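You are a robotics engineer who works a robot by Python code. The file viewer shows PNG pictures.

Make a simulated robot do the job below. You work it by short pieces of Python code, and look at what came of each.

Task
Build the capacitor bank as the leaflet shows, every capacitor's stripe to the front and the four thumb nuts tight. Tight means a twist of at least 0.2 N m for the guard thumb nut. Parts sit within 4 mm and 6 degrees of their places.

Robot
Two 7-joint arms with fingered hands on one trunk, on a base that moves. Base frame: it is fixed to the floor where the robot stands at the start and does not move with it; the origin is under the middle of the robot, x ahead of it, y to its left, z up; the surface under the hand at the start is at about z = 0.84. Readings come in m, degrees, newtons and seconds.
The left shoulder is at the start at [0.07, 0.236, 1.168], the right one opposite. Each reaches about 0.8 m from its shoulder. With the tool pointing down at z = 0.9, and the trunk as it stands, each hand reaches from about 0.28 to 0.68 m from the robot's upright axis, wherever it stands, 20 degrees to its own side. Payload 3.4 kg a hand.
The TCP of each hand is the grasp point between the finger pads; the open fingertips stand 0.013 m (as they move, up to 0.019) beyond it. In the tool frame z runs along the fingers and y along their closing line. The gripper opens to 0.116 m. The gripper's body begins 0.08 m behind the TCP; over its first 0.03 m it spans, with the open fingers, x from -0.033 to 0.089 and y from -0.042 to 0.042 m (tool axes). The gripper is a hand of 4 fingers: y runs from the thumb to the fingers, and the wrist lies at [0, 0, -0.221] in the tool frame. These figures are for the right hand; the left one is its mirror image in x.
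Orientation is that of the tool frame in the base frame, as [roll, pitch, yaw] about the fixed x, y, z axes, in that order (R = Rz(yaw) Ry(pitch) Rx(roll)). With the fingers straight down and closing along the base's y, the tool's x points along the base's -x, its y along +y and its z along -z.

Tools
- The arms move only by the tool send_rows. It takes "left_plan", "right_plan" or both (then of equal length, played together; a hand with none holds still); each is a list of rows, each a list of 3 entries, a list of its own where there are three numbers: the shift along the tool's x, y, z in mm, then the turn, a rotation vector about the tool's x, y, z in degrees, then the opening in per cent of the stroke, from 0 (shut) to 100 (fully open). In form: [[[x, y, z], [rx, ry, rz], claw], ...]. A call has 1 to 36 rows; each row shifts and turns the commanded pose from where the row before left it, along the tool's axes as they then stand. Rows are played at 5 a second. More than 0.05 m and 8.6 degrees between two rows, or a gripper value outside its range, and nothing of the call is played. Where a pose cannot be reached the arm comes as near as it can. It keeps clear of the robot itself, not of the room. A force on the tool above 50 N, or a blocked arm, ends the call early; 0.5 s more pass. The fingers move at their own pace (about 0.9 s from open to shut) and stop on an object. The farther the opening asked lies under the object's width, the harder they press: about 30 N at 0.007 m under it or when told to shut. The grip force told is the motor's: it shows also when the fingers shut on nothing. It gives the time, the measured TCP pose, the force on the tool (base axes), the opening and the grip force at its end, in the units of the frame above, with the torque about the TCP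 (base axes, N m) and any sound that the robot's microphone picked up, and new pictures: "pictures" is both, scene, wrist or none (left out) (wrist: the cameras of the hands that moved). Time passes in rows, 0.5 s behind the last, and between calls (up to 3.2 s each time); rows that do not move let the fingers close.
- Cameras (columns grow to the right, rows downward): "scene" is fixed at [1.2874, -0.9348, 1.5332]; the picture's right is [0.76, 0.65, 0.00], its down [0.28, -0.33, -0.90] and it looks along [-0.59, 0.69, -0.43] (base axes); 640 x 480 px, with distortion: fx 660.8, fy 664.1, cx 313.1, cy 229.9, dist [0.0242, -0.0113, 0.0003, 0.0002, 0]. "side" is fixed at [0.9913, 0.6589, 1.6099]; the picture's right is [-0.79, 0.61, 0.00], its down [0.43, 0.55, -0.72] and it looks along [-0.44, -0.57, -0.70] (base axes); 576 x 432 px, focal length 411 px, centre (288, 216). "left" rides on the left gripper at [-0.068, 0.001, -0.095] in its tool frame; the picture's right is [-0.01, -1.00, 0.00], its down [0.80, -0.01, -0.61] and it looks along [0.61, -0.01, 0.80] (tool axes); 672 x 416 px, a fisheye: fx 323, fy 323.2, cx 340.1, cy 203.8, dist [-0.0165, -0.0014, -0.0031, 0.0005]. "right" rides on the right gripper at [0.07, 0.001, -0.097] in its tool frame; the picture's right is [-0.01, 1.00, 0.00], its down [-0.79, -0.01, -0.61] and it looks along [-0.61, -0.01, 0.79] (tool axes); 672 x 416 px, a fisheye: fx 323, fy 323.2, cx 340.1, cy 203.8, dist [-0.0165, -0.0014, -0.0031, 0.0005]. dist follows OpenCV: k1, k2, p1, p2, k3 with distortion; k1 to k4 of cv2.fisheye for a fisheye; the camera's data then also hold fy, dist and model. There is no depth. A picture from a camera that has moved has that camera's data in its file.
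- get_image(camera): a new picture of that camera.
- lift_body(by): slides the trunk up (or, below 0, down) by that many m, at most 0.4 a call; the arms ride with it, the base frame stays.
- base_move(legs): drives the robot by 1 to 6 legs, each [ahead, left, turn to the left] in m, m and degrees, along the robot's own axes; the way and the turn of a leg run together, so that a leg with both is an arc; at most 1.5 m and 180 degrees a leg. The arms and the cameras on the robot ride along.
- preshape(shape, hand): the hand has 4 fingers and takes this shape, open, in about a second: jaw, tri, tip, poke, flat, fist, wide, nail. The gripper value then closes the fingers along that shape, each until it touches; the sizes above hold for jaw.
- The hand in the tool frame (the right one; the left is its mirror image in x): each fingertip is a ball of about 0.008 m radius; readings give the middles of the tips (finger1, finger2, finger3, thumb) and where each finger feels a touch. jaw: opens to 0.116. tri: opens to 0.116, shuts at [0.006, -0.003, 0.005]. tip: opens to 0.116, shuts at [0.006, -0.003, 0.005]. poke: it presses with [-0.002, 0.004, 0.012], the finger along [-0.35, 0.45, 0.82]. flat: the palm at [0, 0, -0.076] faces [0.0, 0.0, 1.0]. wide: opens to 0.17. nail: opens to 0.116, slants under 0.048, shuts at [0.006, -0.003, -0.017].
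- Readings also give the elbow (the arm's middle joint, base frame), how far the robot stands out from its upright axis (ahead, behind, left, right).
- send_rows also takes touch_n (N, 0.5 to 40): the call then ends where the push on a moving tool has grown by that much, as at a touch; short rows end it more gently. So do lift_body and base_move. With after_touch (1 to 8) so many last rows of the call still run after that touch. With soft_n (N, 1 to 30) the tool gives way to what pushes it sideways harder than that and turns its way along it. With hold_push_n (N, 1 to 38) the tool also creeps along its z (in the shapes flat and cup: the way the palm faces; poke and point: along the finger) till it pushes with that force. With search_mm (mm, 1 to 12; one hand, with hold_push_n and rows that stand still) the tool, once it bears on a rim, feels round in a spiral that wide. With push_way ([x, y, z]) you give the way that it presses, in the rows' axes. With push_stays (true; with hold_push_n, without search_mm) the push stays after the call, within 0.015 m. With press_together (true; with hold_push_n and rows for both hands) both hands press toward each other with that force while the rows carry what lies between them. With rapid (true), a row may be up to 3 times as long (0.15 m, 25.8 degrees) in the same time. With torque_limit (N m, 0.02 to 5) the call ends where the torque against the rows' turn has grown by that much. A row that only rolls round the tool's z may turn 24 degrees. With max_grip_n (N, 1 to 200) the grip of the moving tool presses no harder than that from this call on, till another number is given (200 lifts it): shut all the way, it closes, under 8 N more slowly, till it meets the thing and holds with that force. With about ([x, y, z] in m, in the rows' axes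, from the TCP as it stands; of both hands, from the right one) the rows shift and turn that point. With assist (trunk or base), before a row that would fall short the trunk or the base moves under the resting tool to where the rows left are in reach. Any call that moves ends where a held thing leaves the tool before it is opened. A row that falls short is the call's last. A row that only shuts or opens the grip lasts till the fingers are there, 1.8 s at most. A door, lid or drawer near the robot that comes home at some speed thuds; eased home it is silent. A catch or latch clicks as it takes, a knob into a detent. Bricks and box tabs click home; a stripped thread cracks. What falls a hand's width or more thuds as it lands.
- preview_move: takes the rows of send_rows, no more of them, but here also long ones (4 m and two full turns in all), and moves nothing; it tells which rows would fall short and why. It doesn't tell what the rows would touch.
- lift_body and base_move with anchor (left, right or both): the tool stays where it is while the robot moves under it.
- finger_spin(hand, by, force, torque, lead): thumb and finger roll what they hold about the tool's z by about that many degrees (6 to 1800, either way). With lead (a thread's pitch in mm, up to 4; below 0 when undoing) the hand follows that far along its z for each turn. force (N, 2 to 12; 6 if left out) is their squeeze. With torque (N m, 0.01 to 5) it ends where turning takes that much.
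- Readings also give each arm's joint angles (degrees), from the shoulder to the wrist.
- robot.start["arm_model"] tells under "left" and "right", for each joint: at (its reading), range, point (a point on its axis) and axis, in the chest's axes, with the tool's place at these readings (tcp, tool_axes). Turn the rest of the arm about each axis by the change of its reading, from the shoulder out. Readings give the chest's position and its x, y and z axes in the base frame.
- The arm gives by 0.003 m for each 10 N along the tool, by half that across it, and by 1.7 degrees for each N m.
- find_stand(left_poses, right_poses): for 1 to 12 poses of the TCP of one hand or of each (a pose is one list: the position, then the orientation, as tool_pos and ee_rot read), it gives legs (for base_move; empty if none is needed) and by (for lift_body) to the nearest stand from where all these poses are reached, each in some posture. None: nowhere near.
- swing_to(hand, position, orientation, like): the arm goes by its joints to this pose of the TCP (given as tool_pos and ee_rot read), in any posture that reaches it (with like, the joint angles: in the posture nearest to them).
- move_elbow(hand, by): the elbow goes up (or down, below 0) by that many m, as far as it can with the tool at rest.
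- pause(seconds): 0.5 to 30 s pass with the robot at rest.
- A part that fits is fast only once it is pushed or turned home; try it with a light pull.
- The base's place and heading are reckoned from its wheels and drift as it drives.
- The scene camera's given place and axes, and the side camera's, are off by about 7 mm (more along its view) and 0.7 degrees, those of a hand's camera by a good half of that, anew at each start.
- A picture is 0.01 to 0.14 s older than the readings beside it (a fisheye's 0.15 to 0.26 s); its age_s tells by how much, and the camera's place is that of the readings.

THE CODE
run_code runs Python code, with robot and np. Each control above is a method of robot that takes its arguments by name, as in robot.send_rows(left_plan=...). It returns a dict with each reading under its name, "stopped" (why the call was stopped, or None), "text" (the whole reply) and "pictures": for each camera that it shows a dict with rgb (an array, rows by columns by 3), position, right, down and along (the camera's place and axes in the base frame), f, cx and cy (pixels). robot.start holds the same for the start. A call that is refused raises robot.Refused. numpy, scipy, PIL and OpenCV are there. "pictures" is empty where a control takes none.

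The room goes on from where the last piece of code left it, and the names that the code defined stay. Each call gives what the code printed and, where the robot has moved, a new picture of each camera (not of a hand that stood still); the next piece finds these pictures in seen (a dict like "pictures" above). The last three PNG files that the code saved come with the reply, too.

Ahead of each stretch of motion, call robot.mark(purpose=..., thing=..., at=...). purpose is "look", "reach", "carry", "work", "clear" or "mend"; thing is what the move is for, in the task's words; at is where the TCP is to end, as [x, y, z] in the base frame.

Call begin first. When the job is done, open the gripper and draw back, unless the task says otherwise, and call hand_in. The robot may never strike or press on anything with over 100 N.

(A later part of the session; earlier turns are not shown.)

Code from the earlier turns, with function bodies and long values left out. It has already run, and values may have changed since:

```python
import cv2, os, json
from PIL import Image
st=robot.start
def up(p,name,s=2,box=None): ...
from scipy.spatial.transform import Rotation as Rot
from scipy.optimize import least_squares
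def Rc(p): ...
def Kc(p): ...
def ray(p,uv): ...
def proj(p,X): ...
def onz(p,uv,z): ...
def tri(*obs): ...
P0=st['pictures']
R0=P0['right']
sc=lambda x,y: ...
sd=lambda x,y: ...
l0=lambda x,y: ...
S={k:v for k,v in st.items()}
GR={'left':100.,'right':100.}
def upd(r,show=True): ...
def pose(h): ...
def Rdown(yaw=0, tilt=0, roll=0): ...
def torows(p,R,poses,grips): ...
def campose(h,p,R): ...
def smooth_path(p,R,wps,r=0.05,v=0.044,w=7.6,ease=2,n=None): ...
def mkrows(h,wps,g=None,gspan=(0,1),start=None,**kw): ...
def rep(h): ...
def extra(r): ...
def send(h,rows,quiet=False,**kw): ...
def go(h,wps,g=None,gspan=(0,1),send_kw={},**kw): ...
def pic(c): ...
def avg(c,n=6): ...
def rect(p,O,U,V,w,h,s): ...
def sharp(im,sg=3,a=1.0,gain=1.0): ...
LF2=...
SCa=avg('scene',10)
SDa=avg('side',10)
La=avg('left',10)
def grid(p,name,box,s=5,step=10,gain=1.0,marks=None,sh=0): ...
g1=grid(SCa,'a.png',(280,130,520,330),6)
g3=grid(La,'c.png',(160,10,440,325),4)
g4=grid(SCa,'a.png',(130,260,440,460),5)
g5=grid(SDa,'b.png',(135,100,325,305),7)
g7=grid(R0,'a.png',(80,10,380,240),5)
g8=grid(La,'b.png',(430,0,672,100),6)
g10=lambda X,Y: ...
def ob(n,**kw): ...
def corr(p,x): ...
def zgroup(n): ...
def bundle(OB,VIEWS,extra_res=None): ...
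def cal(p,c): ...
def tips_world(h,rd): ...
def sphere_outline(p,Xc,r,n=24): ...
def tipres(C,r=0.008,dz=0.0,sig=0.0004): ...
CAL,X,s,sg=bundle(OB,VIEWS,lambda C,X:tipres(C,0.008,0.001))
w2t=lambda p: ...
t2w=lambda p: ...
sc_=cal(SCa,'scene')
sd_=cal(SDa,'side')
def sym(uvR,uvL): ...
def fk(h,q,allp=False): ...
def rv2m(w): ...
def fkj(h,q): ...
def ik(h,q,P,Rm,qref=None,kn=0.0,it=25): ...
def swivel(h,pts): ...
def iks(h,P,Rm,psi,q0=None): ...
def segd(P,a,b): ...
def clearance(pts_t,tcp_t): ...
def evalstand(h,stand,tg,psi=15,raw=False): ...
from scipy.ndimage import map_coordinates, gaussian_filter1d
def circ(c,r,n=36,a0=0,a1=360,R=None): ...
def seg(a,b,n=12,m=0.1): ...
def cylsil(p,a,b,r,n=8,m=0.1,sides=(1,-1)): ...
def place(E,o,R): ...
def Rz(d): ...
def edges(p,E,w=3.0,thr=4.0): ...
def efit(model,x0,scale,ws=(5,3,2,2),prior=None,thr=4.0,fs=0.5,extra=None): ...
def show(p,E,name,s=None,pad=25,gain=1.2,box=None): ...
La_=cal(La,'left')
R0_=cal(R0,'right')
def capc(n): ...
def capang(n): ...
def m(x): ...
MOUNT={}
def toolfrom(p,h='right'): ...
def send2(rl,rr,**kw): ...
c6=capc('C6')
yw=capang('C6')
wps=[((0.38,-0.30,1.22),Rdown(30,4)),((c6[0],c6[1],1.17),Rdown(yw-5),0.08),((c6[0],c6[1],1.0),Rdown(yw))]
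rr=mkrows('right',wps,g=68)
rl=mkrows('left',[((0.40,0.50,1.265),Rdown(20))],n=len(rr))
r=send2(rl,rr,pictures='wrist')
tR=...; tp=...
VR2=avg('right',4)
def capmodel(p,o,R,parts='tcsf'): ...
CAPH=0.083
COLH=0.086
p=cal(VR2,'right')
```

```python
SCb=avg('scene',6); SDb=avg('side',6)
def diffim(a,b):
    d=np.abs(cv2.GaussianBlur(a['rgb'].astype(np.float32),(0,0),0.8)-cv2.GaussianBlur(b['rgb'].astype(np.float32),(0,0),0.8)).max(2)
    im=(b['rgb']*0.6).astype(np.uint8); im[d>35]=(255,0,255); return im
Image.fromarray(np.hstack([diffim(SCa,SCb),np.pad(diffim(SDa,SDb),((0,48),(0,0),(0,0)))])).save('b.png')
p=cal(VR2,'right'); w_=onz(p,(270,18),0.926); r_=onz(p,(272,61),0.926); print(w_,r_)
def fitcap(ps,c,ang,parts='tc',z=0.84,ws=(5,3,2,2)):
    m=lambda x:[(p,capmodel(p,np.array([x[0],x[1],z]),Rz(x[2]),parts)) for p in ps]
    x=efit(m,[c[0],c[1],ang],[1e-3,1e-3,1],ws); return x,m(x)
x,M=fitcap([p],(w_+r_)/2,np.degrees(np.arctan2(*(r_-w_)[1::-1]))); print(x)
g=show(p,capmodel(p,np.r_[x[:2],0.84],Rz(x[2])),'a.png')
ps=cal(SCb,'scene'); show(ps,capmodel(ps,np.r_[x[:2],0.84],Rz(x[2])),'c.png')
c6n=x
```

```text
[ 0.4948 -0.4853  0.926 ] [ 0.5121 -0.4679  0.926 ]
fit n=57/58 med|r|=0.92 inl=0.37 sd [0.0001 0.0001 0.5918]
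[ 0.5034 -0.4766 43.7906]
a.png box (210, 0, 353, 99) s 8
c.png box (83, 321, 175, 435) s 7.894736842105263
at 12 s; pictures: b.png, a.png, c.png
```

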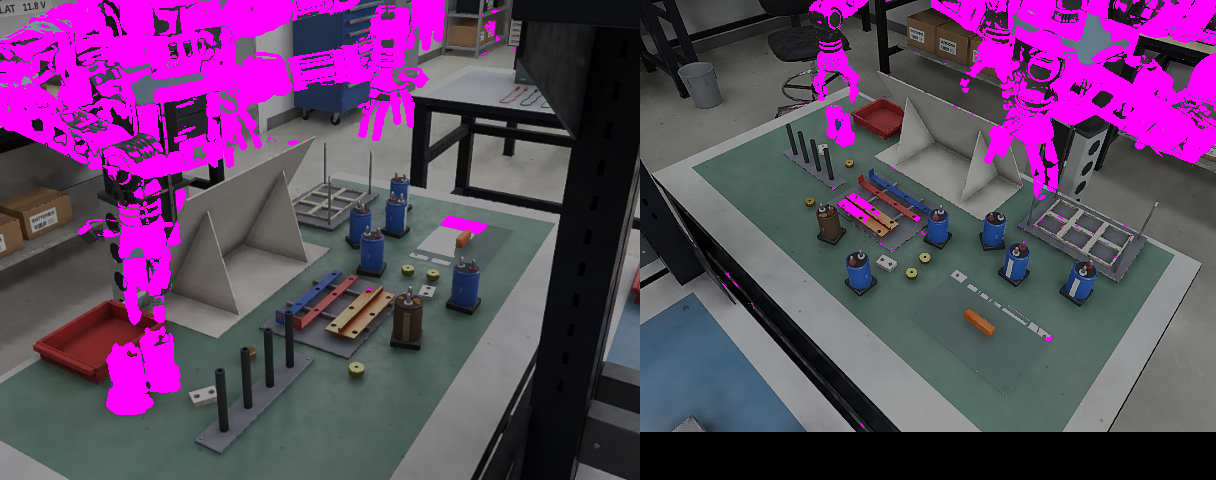

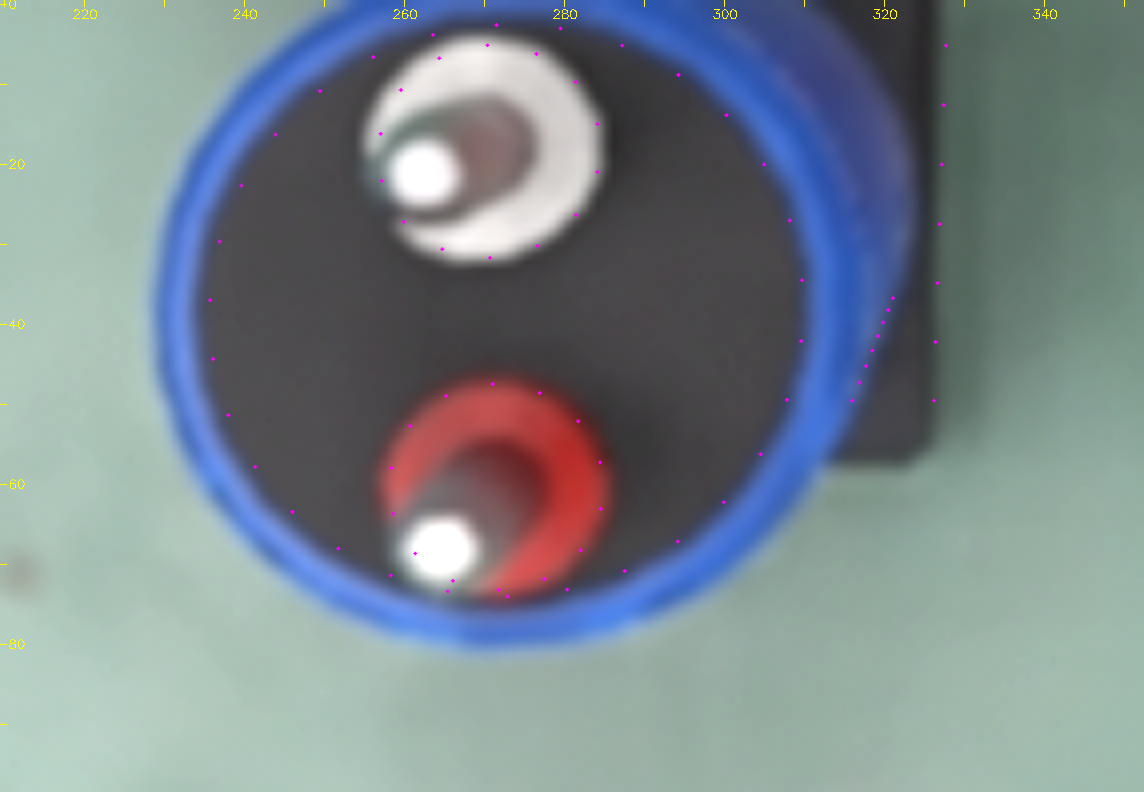

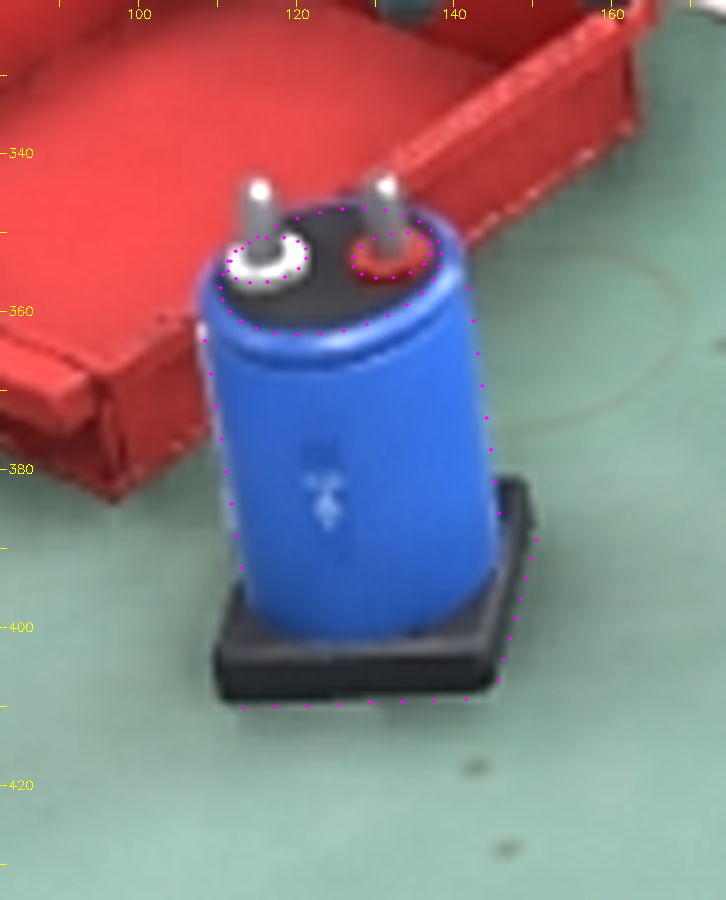

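```python
def capmodel(p,o,R,parts='tcsf'):
    E=[]
    up_=R.apply([0,0,1.]); v=R.inv().apply(p['position']-o)
    if 't' in parts: E.append(place(circ([0,0,CAPH],0.0218,30),o,R))
    if 'c' in parts:
        for s_ in(-1,1): E.append(place(circ([0.012*s_,0,COLH],0.008,16),o,R))
    if 's' in parts: E.append(cylsil(p,o+up_*0.012,o+up_*0.08,0.025,8))
    if 'f' in parts:
        c=[(-1,-1),(1,-1),(1,1),(-1,1)]
        for i in range(4):
            a=np.r_[np.array(c[i])*0.027,0];b=np.r_[np.array(c[(i+1)%4])*0.027,0]; mid=(a+b)/2
            if (v-mid)[:2]@mid[:2]>0: E.append(place(seg(a,b,8),o,R))
    return np.vstack(E)
x,M=fitcap([p],c6n,c6n[2]); print(x); c6n=x
tgt=np.r_[x[:2],0.907]
robot.mark(purpose='reach',thing='capacitor',at=list(tgt))
r=go('right',[(np.r_[x[:2],0.985],Rdown(x[2]),0.025),(tgt,None)],v=0.035)
VR3=avg('right',4); p=cal(VR3,'right'); print(toolfrom(VR3)[0])
g=show(p,capmodel(p,np.r_[x[:2],0.84],Rz(x[2])),'a.png',pad=60)
```

```text
fit n=58/62 med|r|=0.31 inl=0.83 sd [0.0001 0.0001 0.5554]
[ 0.5037 -0.4769 44.428 ]
t 14.0 stopped None
right pos [0.502, -0.4774, 0.9042] rot [179.8, 0.0, -135.6] F [-0.4, 1.4, -0.9] T [-0.03, -0.01, 0.0] w 0.0814 gf 0.0 q [67.8, 57.3, -95.3, 57.7, 92.9, -63.3, -134.2] elb [0.2297, -0.4506, 1.2637]
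  > right joints allow a turn about the tool's z of: [300.0, -30.0]
[ 0.4998 -0.477   0.9067]
a.png box (214, 12, 468, 323) s 2.8938906752411575
at 14 s; pictures: scene, right, side, a.png
```

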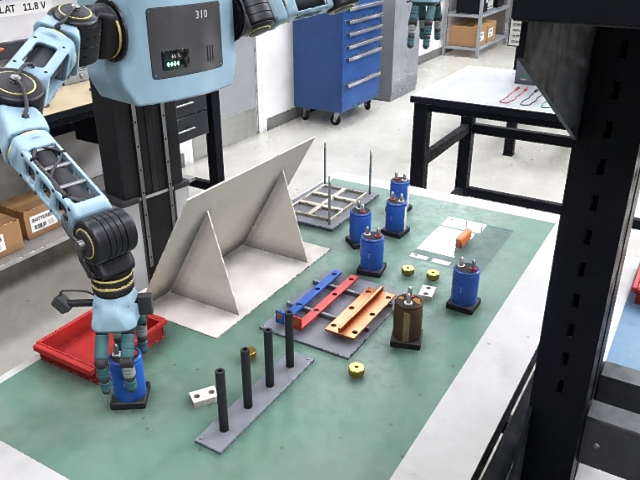

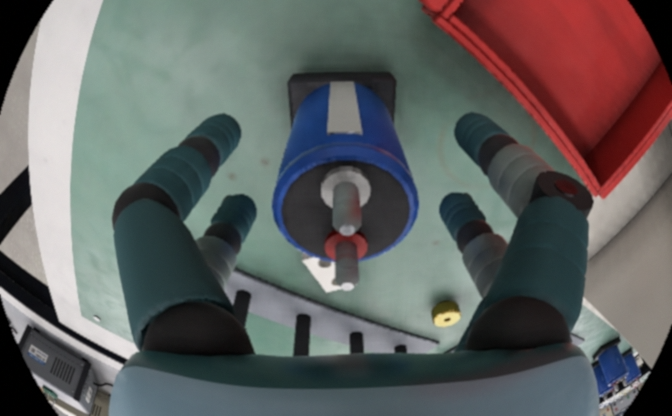

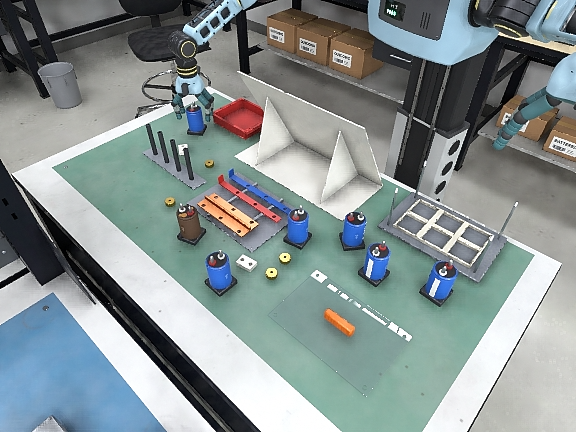

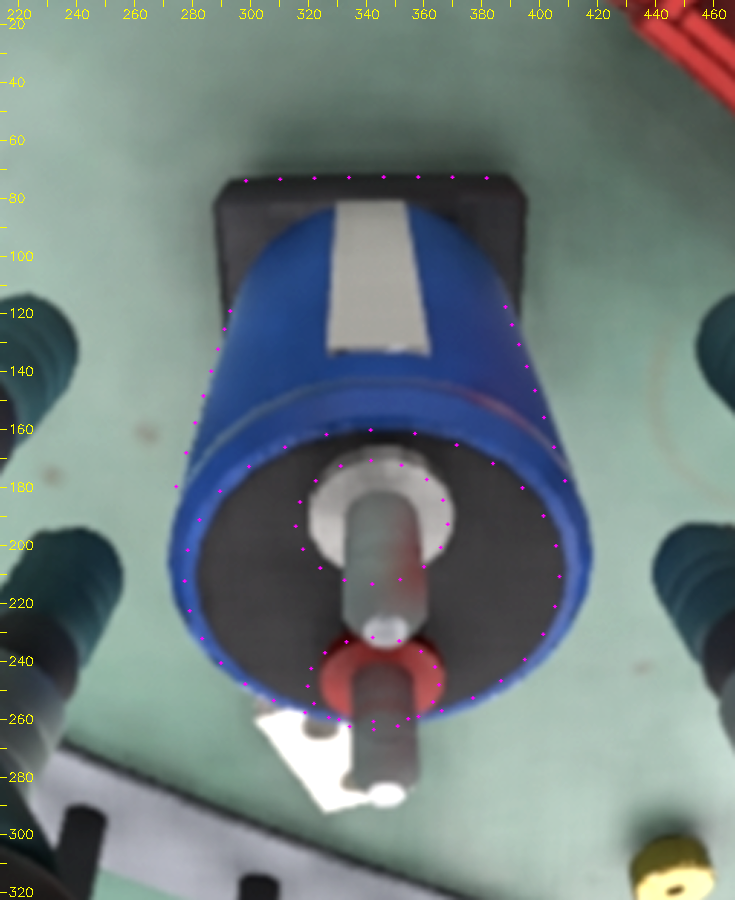

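```python
DIM=dict(top=0.083,col=0.086,rd=0.0218,rc=0.008,tip=0.105,f=0.027,ft=0.010)
def capmodel(p,o,R,parts='tcsf',D=None):
    D=D or DIM; E=[]
    up_=R.apply([0,0,1.]); v=R.inv().apply(p['position']-o); az=np.degrees(np.arctan2(v[1],v[0]))
    if 't' in parts: E.append(place(circ([0,0,D['top']],D['rd'],30,az-145,az+145),o,R))
    if 'c' in parts:
        for s_ in(-1,1):
            E.append(place(circ([0.012*s_,0,D['col']],D['rc'],5,az+65,az+115),o,R)); E.append(place(circ([0.012*s_,0,D['col']],D['rc'],5,az-115,az-65),o,R))
    if 'p' in parts:
        for s_ in(-1,1): E.append(cylsil(p,o+R.apply([0.012*s_,0,0.089]),o+R.apply([0.012*s_,0,0.099]),0.004,4))
    if 's' in parts: E.append(cylsil(p,o+up_*0.014,o+up_*0.05,0.025,8))
    if 'f' in parts:
        c=[(-1,-1),(1,-1),(1,1),(-1,1)]
        for i in range(4):
            a=np.r_[np.array(c[i])*D['f'],0];b=np.r_[np.array(c[(i+1)%4])*D['f'],0]; mid=(a+b)/2
            if (v-mid)[:2]@mid[:2]>0: E.append(place(seg(a+[0,0,0.001],b+[0,0,0.001],10),o,R))
            else:
                if np.linalg.norm(a[:2]-v[:2])>np.linalg.norm(b[:2]-v[:2]): a,b=b,a
                if np.linalg.norm(a[:2]-v[:2])<np.linalg.norm(v[:2]): E.append(place(seg(a+[0,0,D['ft']],a+(b-a)*0.3+[0,0,D['ft']],5,0.2),o,R))
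    return np.vstack(E)
p2=cal(VR2,'right'); p3=cal(VR3,'right')
def m(x):
    D=dict(DIM,top=x[4],col=x[5],rd=x[6],f=x[7]); return [(p3,capmodel(p3,np.array([x[0],x[1],x[3]]),Rz(x[2]),'tcsfp',D))]
x=efit(m,[0.5037,-0.4769,44.4,0.84,0.083,0.086,0.0218,0.027],[1e-3,1e-3,1,1e-3,1e-3,1e-3,1e-3,1e-3],(6,4,3,2),prior=[.01,.01,5,.003,.002,.002,.001,.001]); print(x)
show(p3,m(x)[0][1],'a.png')
tp,tR=toolfrom(VR3); print('cap rel tool',tR.inv().apply(np.r_[x[:2],tp[2]]-tp))
```

```text
fit n=105/102 med|r|=0.32 inl=0.82 sd [0.0003 0.0003 0.2777 0.0009 0.0006 0.0008 0.0001 0.0002]
[ 0.5026 -0.4766 45.0629  0.839   0.0842  0.0856  0.0215  0.0272]
a.png box (256, 46, 434, 296) s 3.6
cap rel tool [-0.0023 -0.0017 -0.    ]
at 14 s; pictures: a.png
```

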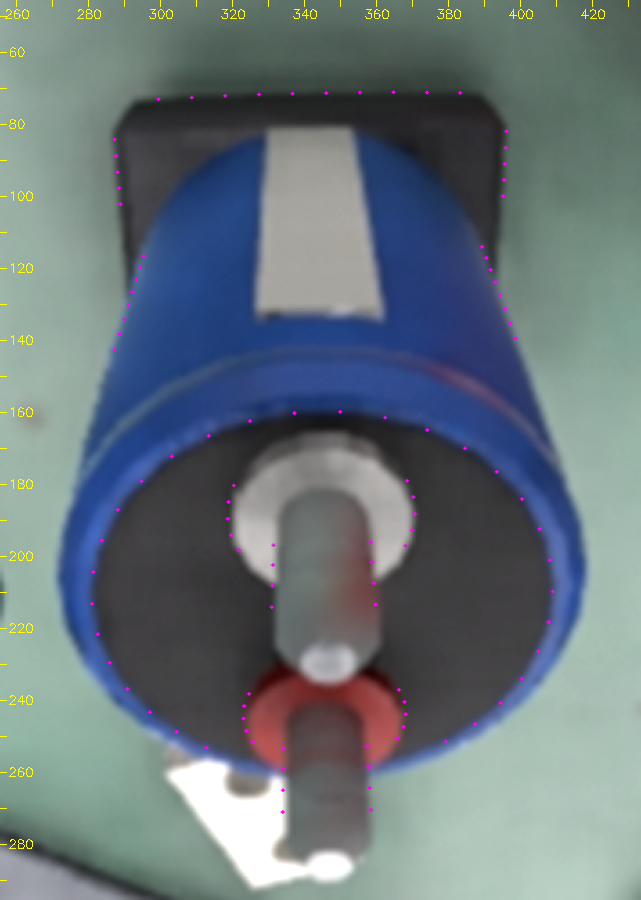

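```python
DIM=dict(top=0.084,col=0.0865,rd=0.0215,rc=0.0078,tip=0.105,f=0.027,ft=0.010)
import inspect
def capmodel(p,o,R,parts='tcsfp',D=None):
    D=D or DIM; E=[]
    up_=R.apply([0,0,1.]); v=R.inv().apply(p['position']-o); az=np.degrees(np.arctan2(v[1],v[0]))
    if 't' in parts: E.append(place(circ([0,0,D['top']],D['rd'],30,az-145,az+145),o,R))
    if 'c' in parts:
        for s_ in(-1,1):
            E.append(place(circ([0.012*s_,0,D['col']],D['rc'],5,az+65,az+115),o,R)); E.append(place(circ([0.012*s_,0,D['col']],D['rc'],5,az-115,az-65),o,R))
    if 'p' in parts:
        for s_ in(-1,1): E.append(cylsil(p,o+R.apply([0.012*s_,0,0.089]),o+R.apply([0.012*s_,0,0.099]),0.0036,4))
    if 's' in parts: E.append(cylsil(p,o+up_*0.012,o+up_*0.038,0.025,8))
    if 'f' in parts:
        c=[(-1,-1),(1,-1),(1,1),(-1,1)]
        for i in range(4):
            a=np.r_[np.array(c[i])*D['f'],0];b=np.r_[np.array(c[(i+1)%4])*D['f'],0]; mid=(a+b)/2
            if (v-mid)[:2]@mid[:2]>0: E.append(place(seg(a+[0,0,0.001],b+[0,0,0.001],10),o,R))
            else:
                if np.linalg.norm(a[:2]-v[:2])>np.linalg.norm(b[:2]-v[:2]): a,b=b,a
                if np.linalg.norm(a[:2]-v[:2])<np.linalg.norm(v[:2]): E.append(place(seg(a+[0,0,D['ft']],a+(b-a)*0.3+[0,0,D['ft']],5,0.2),o,R))
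    return np.vstack(E)
r=send('right',[[[-2.3,-1.7,0],[0,0,-0.5],50],[[0,0,0],[0,0,0],20]]); print(S['right_fingertips'], [k for k in r if 'touch' in k])
if 0.028<S['right_grip_width']<0.046:
    p,R=pose('right'); tg=np.r_[p[0],p[1]+0.02,1.09]
    robot.mark(purpose='carry',thing='capacitor',at=[0.276,0.398,0.917])
    r=go('right',[(p+[0,0,0.06],None),(tg,None)]); print(r['text'])
```

```text
t 15.8 stopped None
right pos [0.5051, -0.4779, 0.9056] rot [179.6, 0.1, -135.1] F [-0.3, 0.5, -0.1] T [0.0, -0.01, 0.03] w 0.0342 gf 20.9 q [67.8, 56.5, -95.1, 56.6, 93.0, -63.7, -135.0] elb [0.2322, -0.4492, 1.2632]
  > right joints allow a turn about the tool's z of: [300.0, -30.0]
[[0.018, 0.0243, 0.004], [-0.0181, 0.0239, 0.0041], [-0.0192, -0.0223, 0.0039], [0.0191, -0.022, 0.0029]] ['right_touch']
t 17.8 stopped None
right pos [0.5072, -0.454, 1.092] rot [179.9, 0.0, -135.0] F [0.2, 0.2, -2.6] T [0.02, 0.0, -0.01] w 0.0341 gf 30.3 q [88.9, 67.4, -91.6, 77.2, 90.3, -87.3, -125.2] elb [0.2003, -0.4774, 1.3296]
  > right joints allow a turn about the tool's z of: [290.0, -40.0]
t: 17.8
left_tool_pos: [0.3994, 0.4978, 1.2675]
left_ee_rot: [179.9, 0.0, -160.1]
left_ft_force: [-0.4, -0.6, 0.7]
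left_wrist_torque: [0.0, 0.04, 0.0]
left_grip_width: 0.116
left_grip_force: 0.1
left_shape: jaw
left_fingertips: [[-0.0193, 0.0657, 0.0051], [0.0185, 0.0665, 0.0047], [0.0191, -0.0662, 0.0055], [-0.019, -0.0661, 0.0053]]
left_joint angles: [119.8, 83.9, -94.3, 90.5, -86.5, 115.2, -62.9]
left_elbow: [0.1231, 0.5057, 1.3565]
right_tool_pos: [0.5072, -0.454, 1.092]
right_ee_rot: [179.9, 0.0, -135.0]
right_ft_force: [0.2, 0.2, -2.6]
right_wrist_torque: [0.02, 0.0, -0.01]
right_grip_width: 0.0341
right_grip_force: 30.3
right_shape: jaw
right_fingertips: [[0.0187, 0.0237, 0.0048], [-0.019, 0.0234, 0.0043], [-0.0189, -0.0222, 0.0047], [0.0191, -0.022, 0.0029]]
right_touch: [[0.0168, 0.0208, 0.0043], [-0.0163, 0.0189, 0.0039], [-0.0154, -0.0179, 0.0037], [0.0165, -0.0176, 0.0025]]
right_joint angles: [88.9, 67.4, -91.6, 77.2, 90.3, -87.3, -125.2]
right_elbow: [0.2003, -0.4774, 1.3296]
right joints allow a turn about the tool's z of: [290.0, -40.0]
trunk travel left (down, up): [-0.837, 0.103]
robot x, y, heading: [-0.0021, -0.001, -0.0]
stands out: [0.57, 0.263, 0.579, 0.537]
chest position: [0.0043, -0.0, 1.3329]
chest axes: [[1.0, 0.0, -0.0026], [0.0, 1.0, 0.0001], [0.0026, -0.0001, 1.0]]
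at 18 s; pictures: scene, right, side
```

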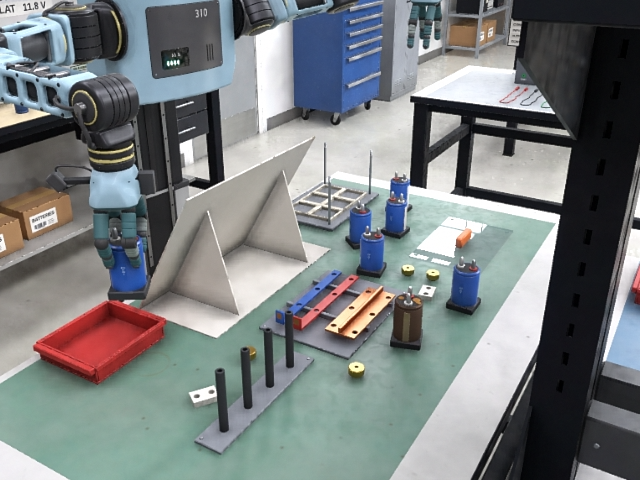

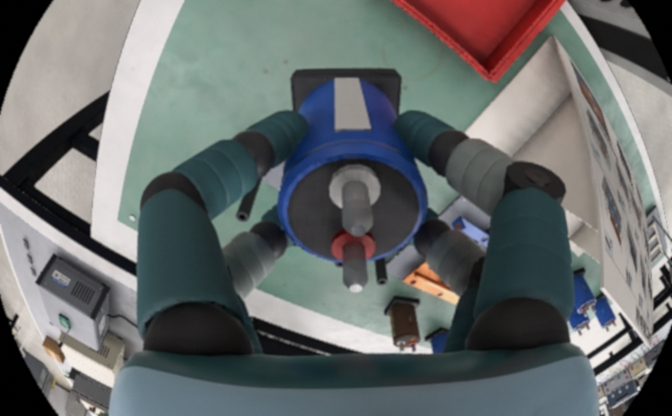

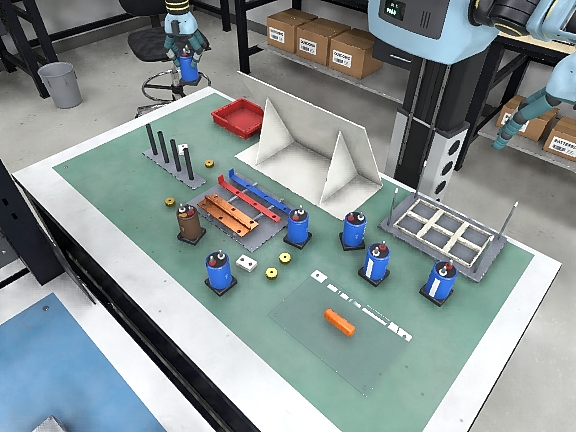

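```python
ODO=np.array([0.,0.,0.])   # map = Rz(ODO[2])*odom + ODO[:2]
def o2m(p,R=None):
    q=Rz(ODO[2]).apply(p)+np.r_[ODO[:2],0]; return q if R is None else (q,Rz(ODO[2])*R)
def m2o(p,R=None):
    q=Rz(-ODO[2]).apply(np.array(p)-np.r_[ODO[:2],0]); return q if R is None else (q,Rz(-ODO[2])*R)
def drive(a0,b0,hd,**kw):
    x,y,h=S['robot x, y, heading']; pm=o2m([x,y,0]); hm=h+ODO[2]
    d=Rz(-hm).apply(t2w([a0,b0,0])-pm)[:2]; th=np.radians(hd+11.3-hm)
    V_=np.eye(2) if abs(th)<1e-4 else np.array([[np.sin(th),np.cos(th)-1],[1-np.cos(th),np.sin(th)]])/th
    u=np.linalg.solve(V_,d); r=robot.base_move(legs=[[float(u[0]),float(u[1]),float(np.degrees(th))]],**kw); upd(r)
    x,y,h=S['robot x, y, heading']; print('leg',u,np.degrees(th),'now',w2t(o2m([x,y,0])),h+ODO[2]-11.3,S['stands out'],S['chest position']); rep('right'); extra(r); return r
BANK=np.array([0.2411,0.3230,11.3])
def bk(a,b,z): return Rz(BANK[2]).apply([a,b,0])+[BANK[0],BANK[1],z]
print(bk(0.034,0.07,0.917))
r=drive(0.04,0.0,48)
```

```text
[0.2607 0.3983 0.917 ]
t 21.1 stopped None
leg [ 0.0421 -0.0134] 59.300000000000004 now [0.0431 0.0028 0.    ] 50.3 [0.57, 0.263, 0.579, 0.538] [0.0419, 0.011, 1.3322]
right pos [0.6801, 0.2399, 1.0933] rot [179.7, 0.0, -73.2] F [-0.2, -0.4, -2.3] T [0.01, 0.01, 0.02] w 0.0337 gf 29.8 q [88.9, 67.5, -91.6, 77.2, 90.3, -87.4, -125.2] elb [0.5572, -0.0389, 1.3296]
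at 21 s; pictures: scene, right, left, side
```

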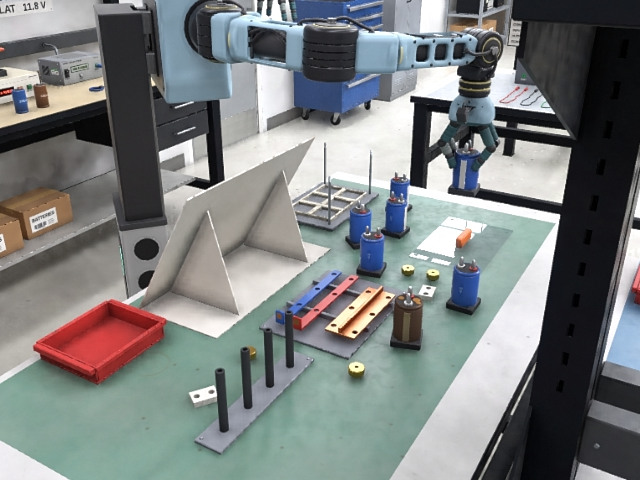

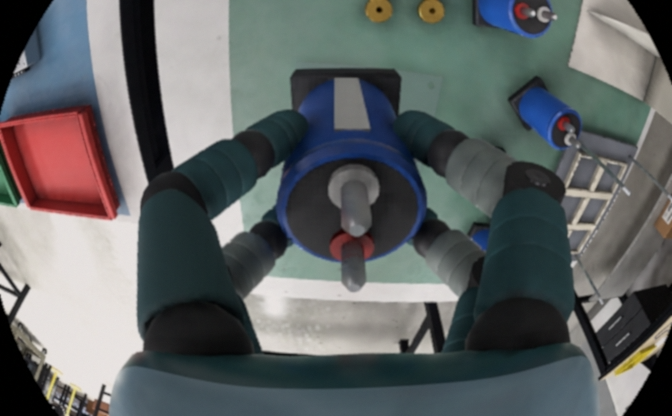

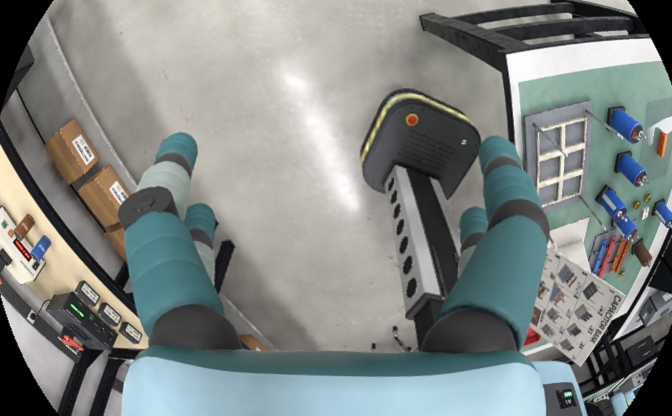

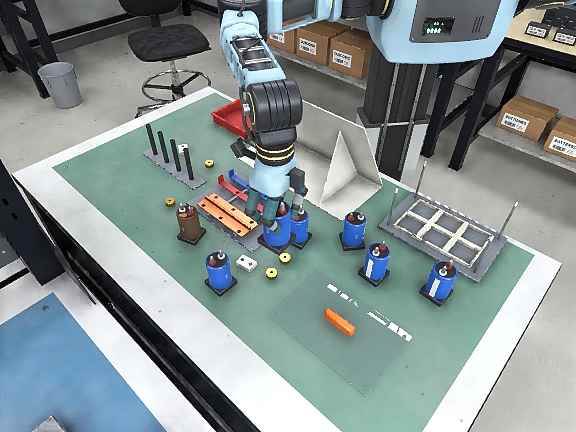

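```python
def tomap(p):
    c=dict(p); c['position']=o2m(p['position'])
    for k in('right','down','along'): c[k]=Rz(ODO[2]).apply(p[k])
    return c
def view(h='right',n=4):
    raw=avg(h,n); p=tomap(cal(raw,h)); tp,tR=toolfrom(raw,h); p['tp'],p['tR']=o2m(tp,tR); p['raw']=raw; p['odo']=ODO.copy(); return p
def review(p,h='right'):
    raw=p['raw']; q=tomap(cal(raw,h)); q['tp'],q['tR']=o2m(*toolfrom(raw,h)); q['raw']=raw; q['odo']=ODO.copy(); return q
FLIP=Rot.from_matrix(np.diag([-1.,1,-1]))
def heldcap(p,ang0=0,h0=0.067,parts='tcsfp',name='b.png'):
    """pose of the held cap in the tool frame: returns (o,R)"""
    def po(x): return np.array(x[:3]),FLIP*Rot.from_euler('xy',x[3:5],degrees=True)*Rz(x[5])
    def m(x):
        o,R=po(x); return [(p,capmodel(p,p['tp']+p['tR'].apply(o),p['tR']*R,parts))]
    def m2(y):
        # y: top-centre xy in tool, foot z, tilts, yaw
        R=FLIP*Rot.from_euler('xy',y[3:5],degrees=True)*Rz(y[5]); o=np.array([y[0],y[1],0])+R.apply([0,0,-y[2]]); return np.r_[o,y[3:]]
    y=efit(lambda y:m(m2(y)),[0,0,h0,0,0,ang0],[1e-3]*3+[1]*3,(9,6,4,3,2),prior=[.003,.003,.002,2,2,6]); x=m2(y)
    print('held cap',y); show(p,m(x)[0][1],name); return po(x)
V1=view(); HC=heldcap(V1)
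pts=[X[n] for n in('N1','N2','tBR','tFR','tFL','tBL','bBR','C3w','C3r','C4w','C4r','X1','X2')]
g=grid(V1,'a.png',(340,0,672,310),4,marks=proj(V1,pts)); print(proj(V1,pts).round(1))
```

```text
fit n=94/102 med|r|=0.22 inl=0.81 sd [0.0001 0.     0.0001 0.0915 0.0775 0.2631]
held cap [ 0.      0.0003  0.0652 -0.9394  0.4751 -0.3049]
b.png box (260, 42, 442, 298) s 3.515625
[[432.4  -1.3]
 [379.1  -4.2]
 [628.9 188.5]
 [672.7 198.1]
 [599.9 301.8]
 [547.  309.4]
 [578.3 138.2]
 [578.3 138.2]
 [572.7 120.7]
 [555.    4.5]
 [533.3   0.3]
 [588.3 190.9]
 [570.2 223.9]]
at 21 s; pictures: b.png, a.png
```

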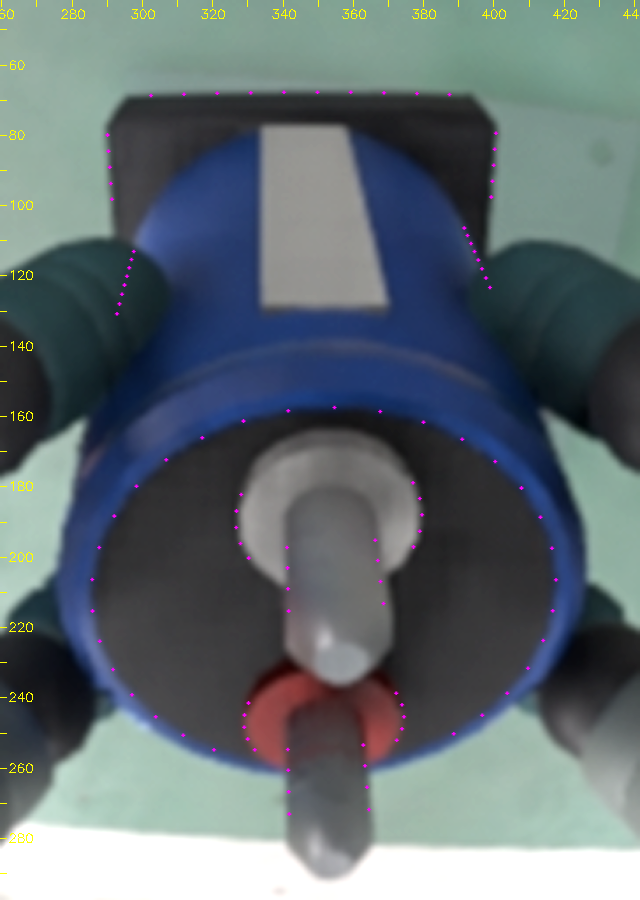

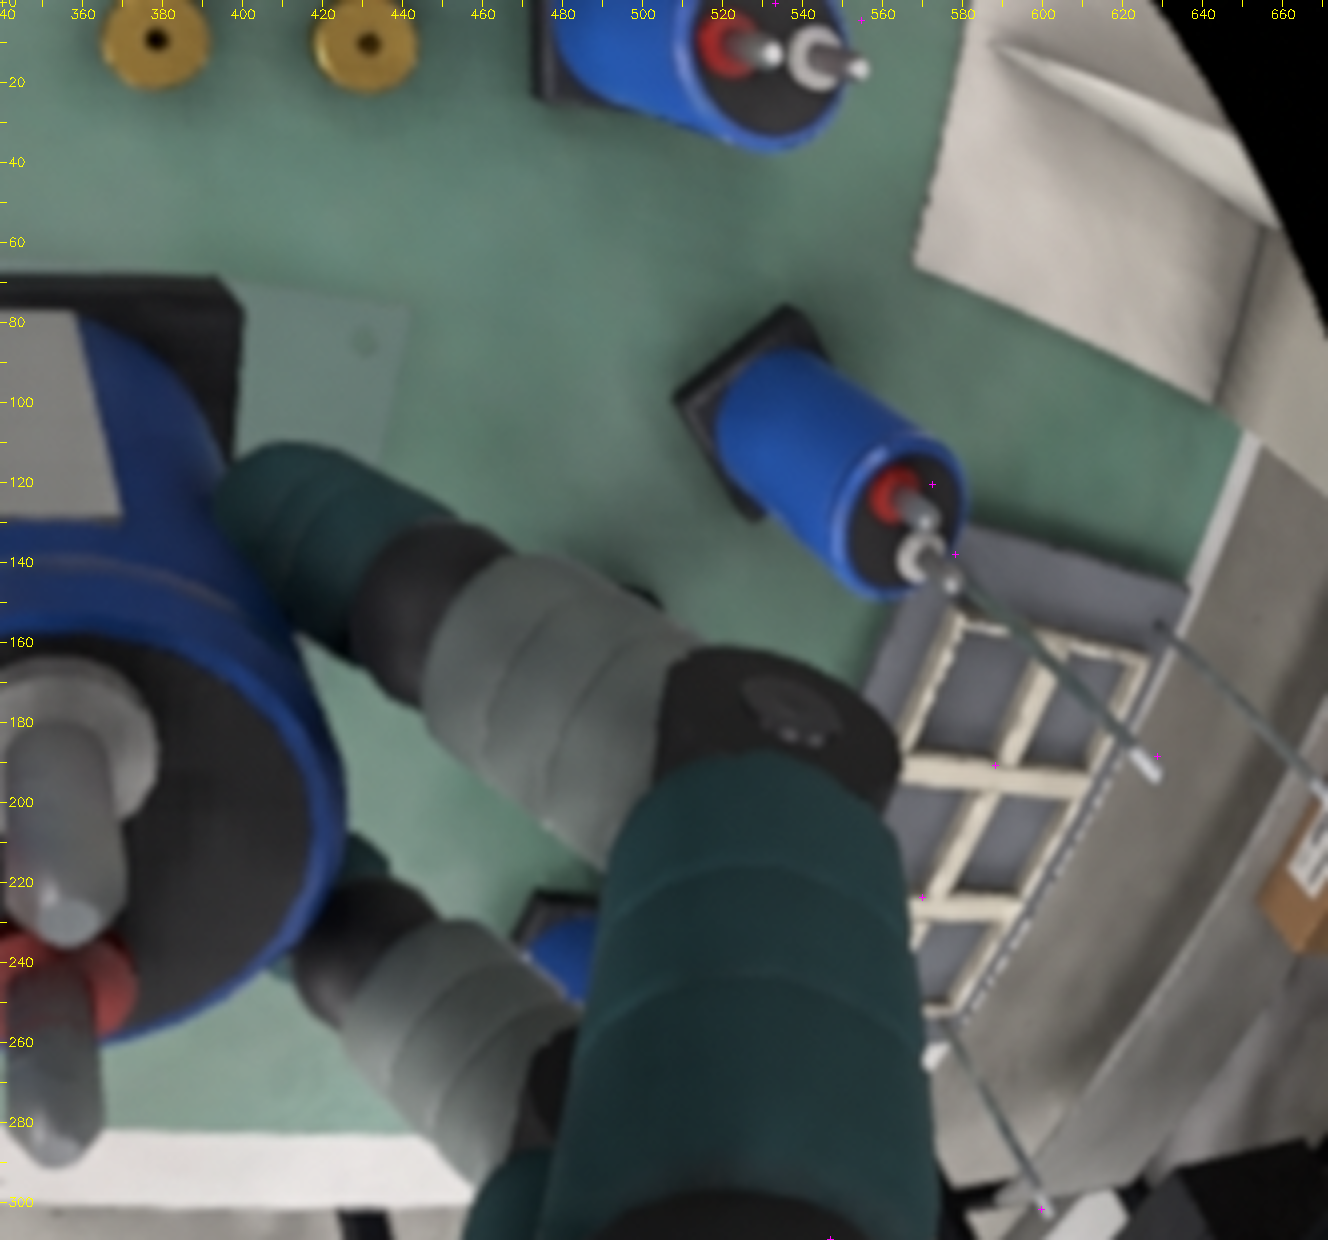

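```python
def register(p,prs,h='right'):
    global ODO
    raw=cal(p['raw'],h); Xs=np.array([a for a,b in prs]); uv=np.array([b for a,b in prs])
    def f(x): return (proj(raw,Rz(-x[2]).apply(Xs-np.r_[x[:2],0]))-uv).ravel()
    s=least_squares(f,ODO,x_scale=[1e-3,1e-3,.1],loss='soft_l1'); ODO=s.x; print('ODO',ODO,'res',s.fun.round(1)); return review(p,h)
V1=register(V1,[(X['N2'],g(157,39)),(X['N1'],g(369,43)),(X['C4r'],g(772,53)),(X['C4w'],g(860,68)),(X['C3r'],g(928,518)),(X['C3w'],g(953,579)),(X['tBR'],g(1156,776)),(X['tFL'],g(1047,1213)),(X['X1'],g(997,777)),(X['X2'],g(934,908)),(X['bFR'],g(1160,627))])
def here(h='right'):
    return o2m(*pose(h))
def toolfor(held,o,R):
    """tool pose that puts the held frame at (o,R)"""
    Rt=R*held[1].inv(); return np.array(o)-Rt.apply(held[0]),Rt
def gom(wps,p=None,h='right',**kw):
    """waypoints in the map frame, from the pose of picture p (or the readings)"""
    s0=(p['tp'],p['tR']) if p is not None else here(h)
    return go(h,wps,start=s0,**kw)
tp,tR=toolfor(HC,bk(0.034,0.07,0.885),Rz(11.3)); print(tp,tR.as_euler('xyz',degrees=True))
r=gom([(np.r_[bk(0.075,0.05,1.075)],Rdown(20),0.10),(tp+[0,0,0.04],tR,0.03),(tp,tR)],V1)
V2=view()
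def bankmodel(p,x,parts='gr',cells=None):
    # x: cx,cy,yaw,z of wall top
    o=np.array([x[0],x[1],x[3]]); R=Rz(x[2]); E=[]
    for a in(-0.034,0.034):
        for b in(-0.07,0,0.07):
            c=[(-1,-1),(1,-1),(1,1),(-1,1)]
            for i in range(4):
                E.append(seg([a+c[i][0]*0.028,b+c[i][1]*0.028,0],[a+c[(i+1)%4][0]*0.028,b+c[(i+1)%4][1]*0.028,0],6))
    E=[place(np.vstack(E),o,R)]
    for a in(-0.071,0.071):
        for b in(-0.115,0.115): E.append(place(seg([a,b,-0.008],[a,b,0.116],8,0),o,R))
    return np.vstack(E)
g=show(V2,bankmodel(V2,np.r_[BANK,0.8586]),'a.png',s=2.4,box=(0,0,672,416))
```

```text
ODO [ 0.0008  0.0015 -1.2882] res [ 0.8 -0.4  0.5  0.1 -0.3  0.  -0.7 -0.5  0.3  0.4 -0.3  1.8 -0.4 -0.   0.4 -0.4  0.4 -0.  -1.3 -0.2 -0.5 -0.9]
[0.2608 0.398  0.9501] [ 179.0606    0.475  -168.4029]
t 26.0 stopped None
right pos [0.2527, 0.4076, 0.948] rot [179.1, 0.3, -167.0] F [0.3, -0.2, -2.4] T [0.03, -0.01, -0.01] w 0.0329 gf 30.0 q [74.4, 13.5, -99.6, 83.0, 75.1, -74.7, 31.7] elb [0.4368, 0.1724, 1.2525]
  > right joints allow a turn about the tool's z of: [170.0, -200.0]
a.png box (0, 0, 672, 416) s 2.4
at 26 s; pictures: scene, right, side, a.png
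```

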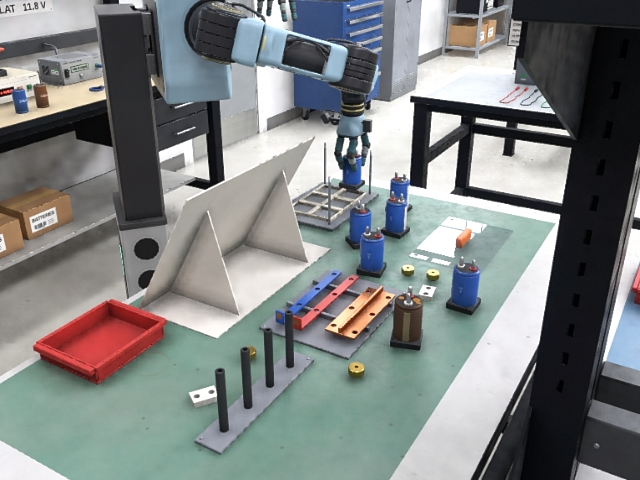

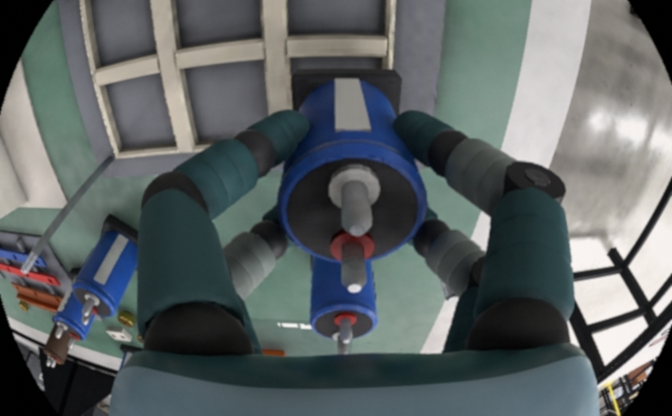

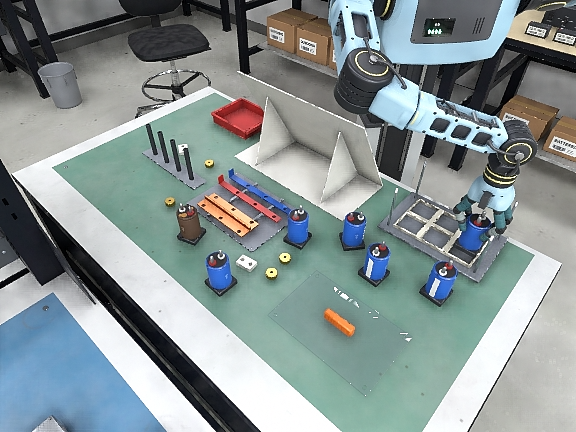

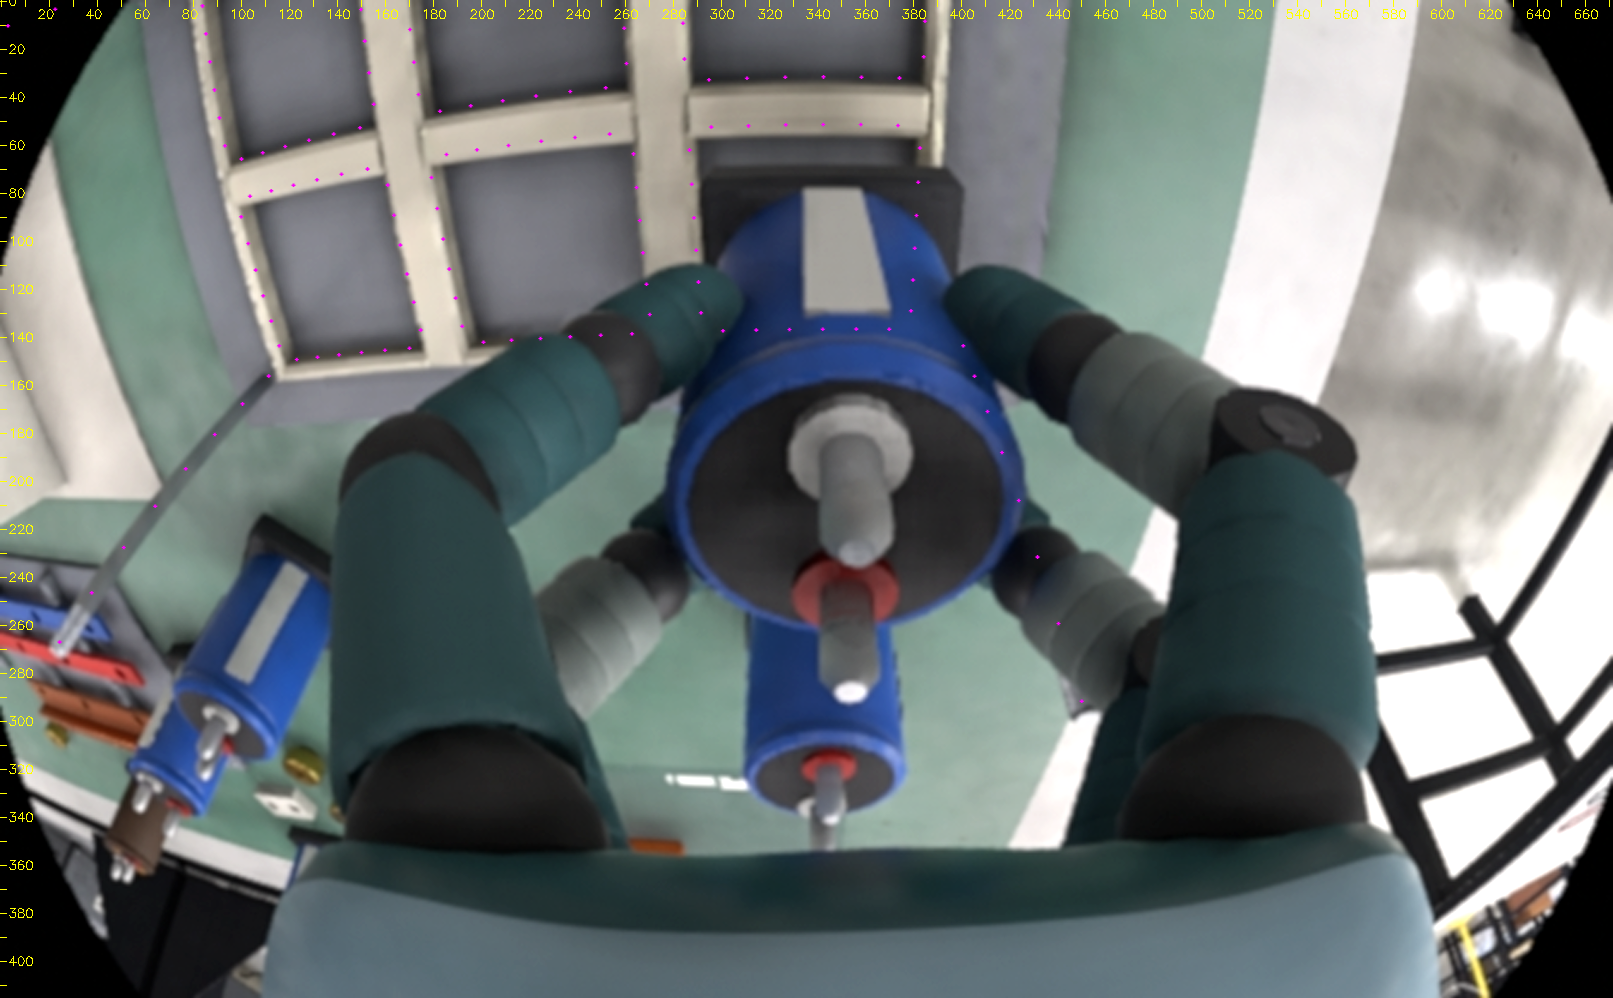

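```python
g=grid(V2,'a.png',(50,0,260,185),6,sh=0.8); g=grid(V2,'b.png',(250,0,460,130),6,sh=0.8)
```

```text
at 26 s; pictures: a.png, b.png
```

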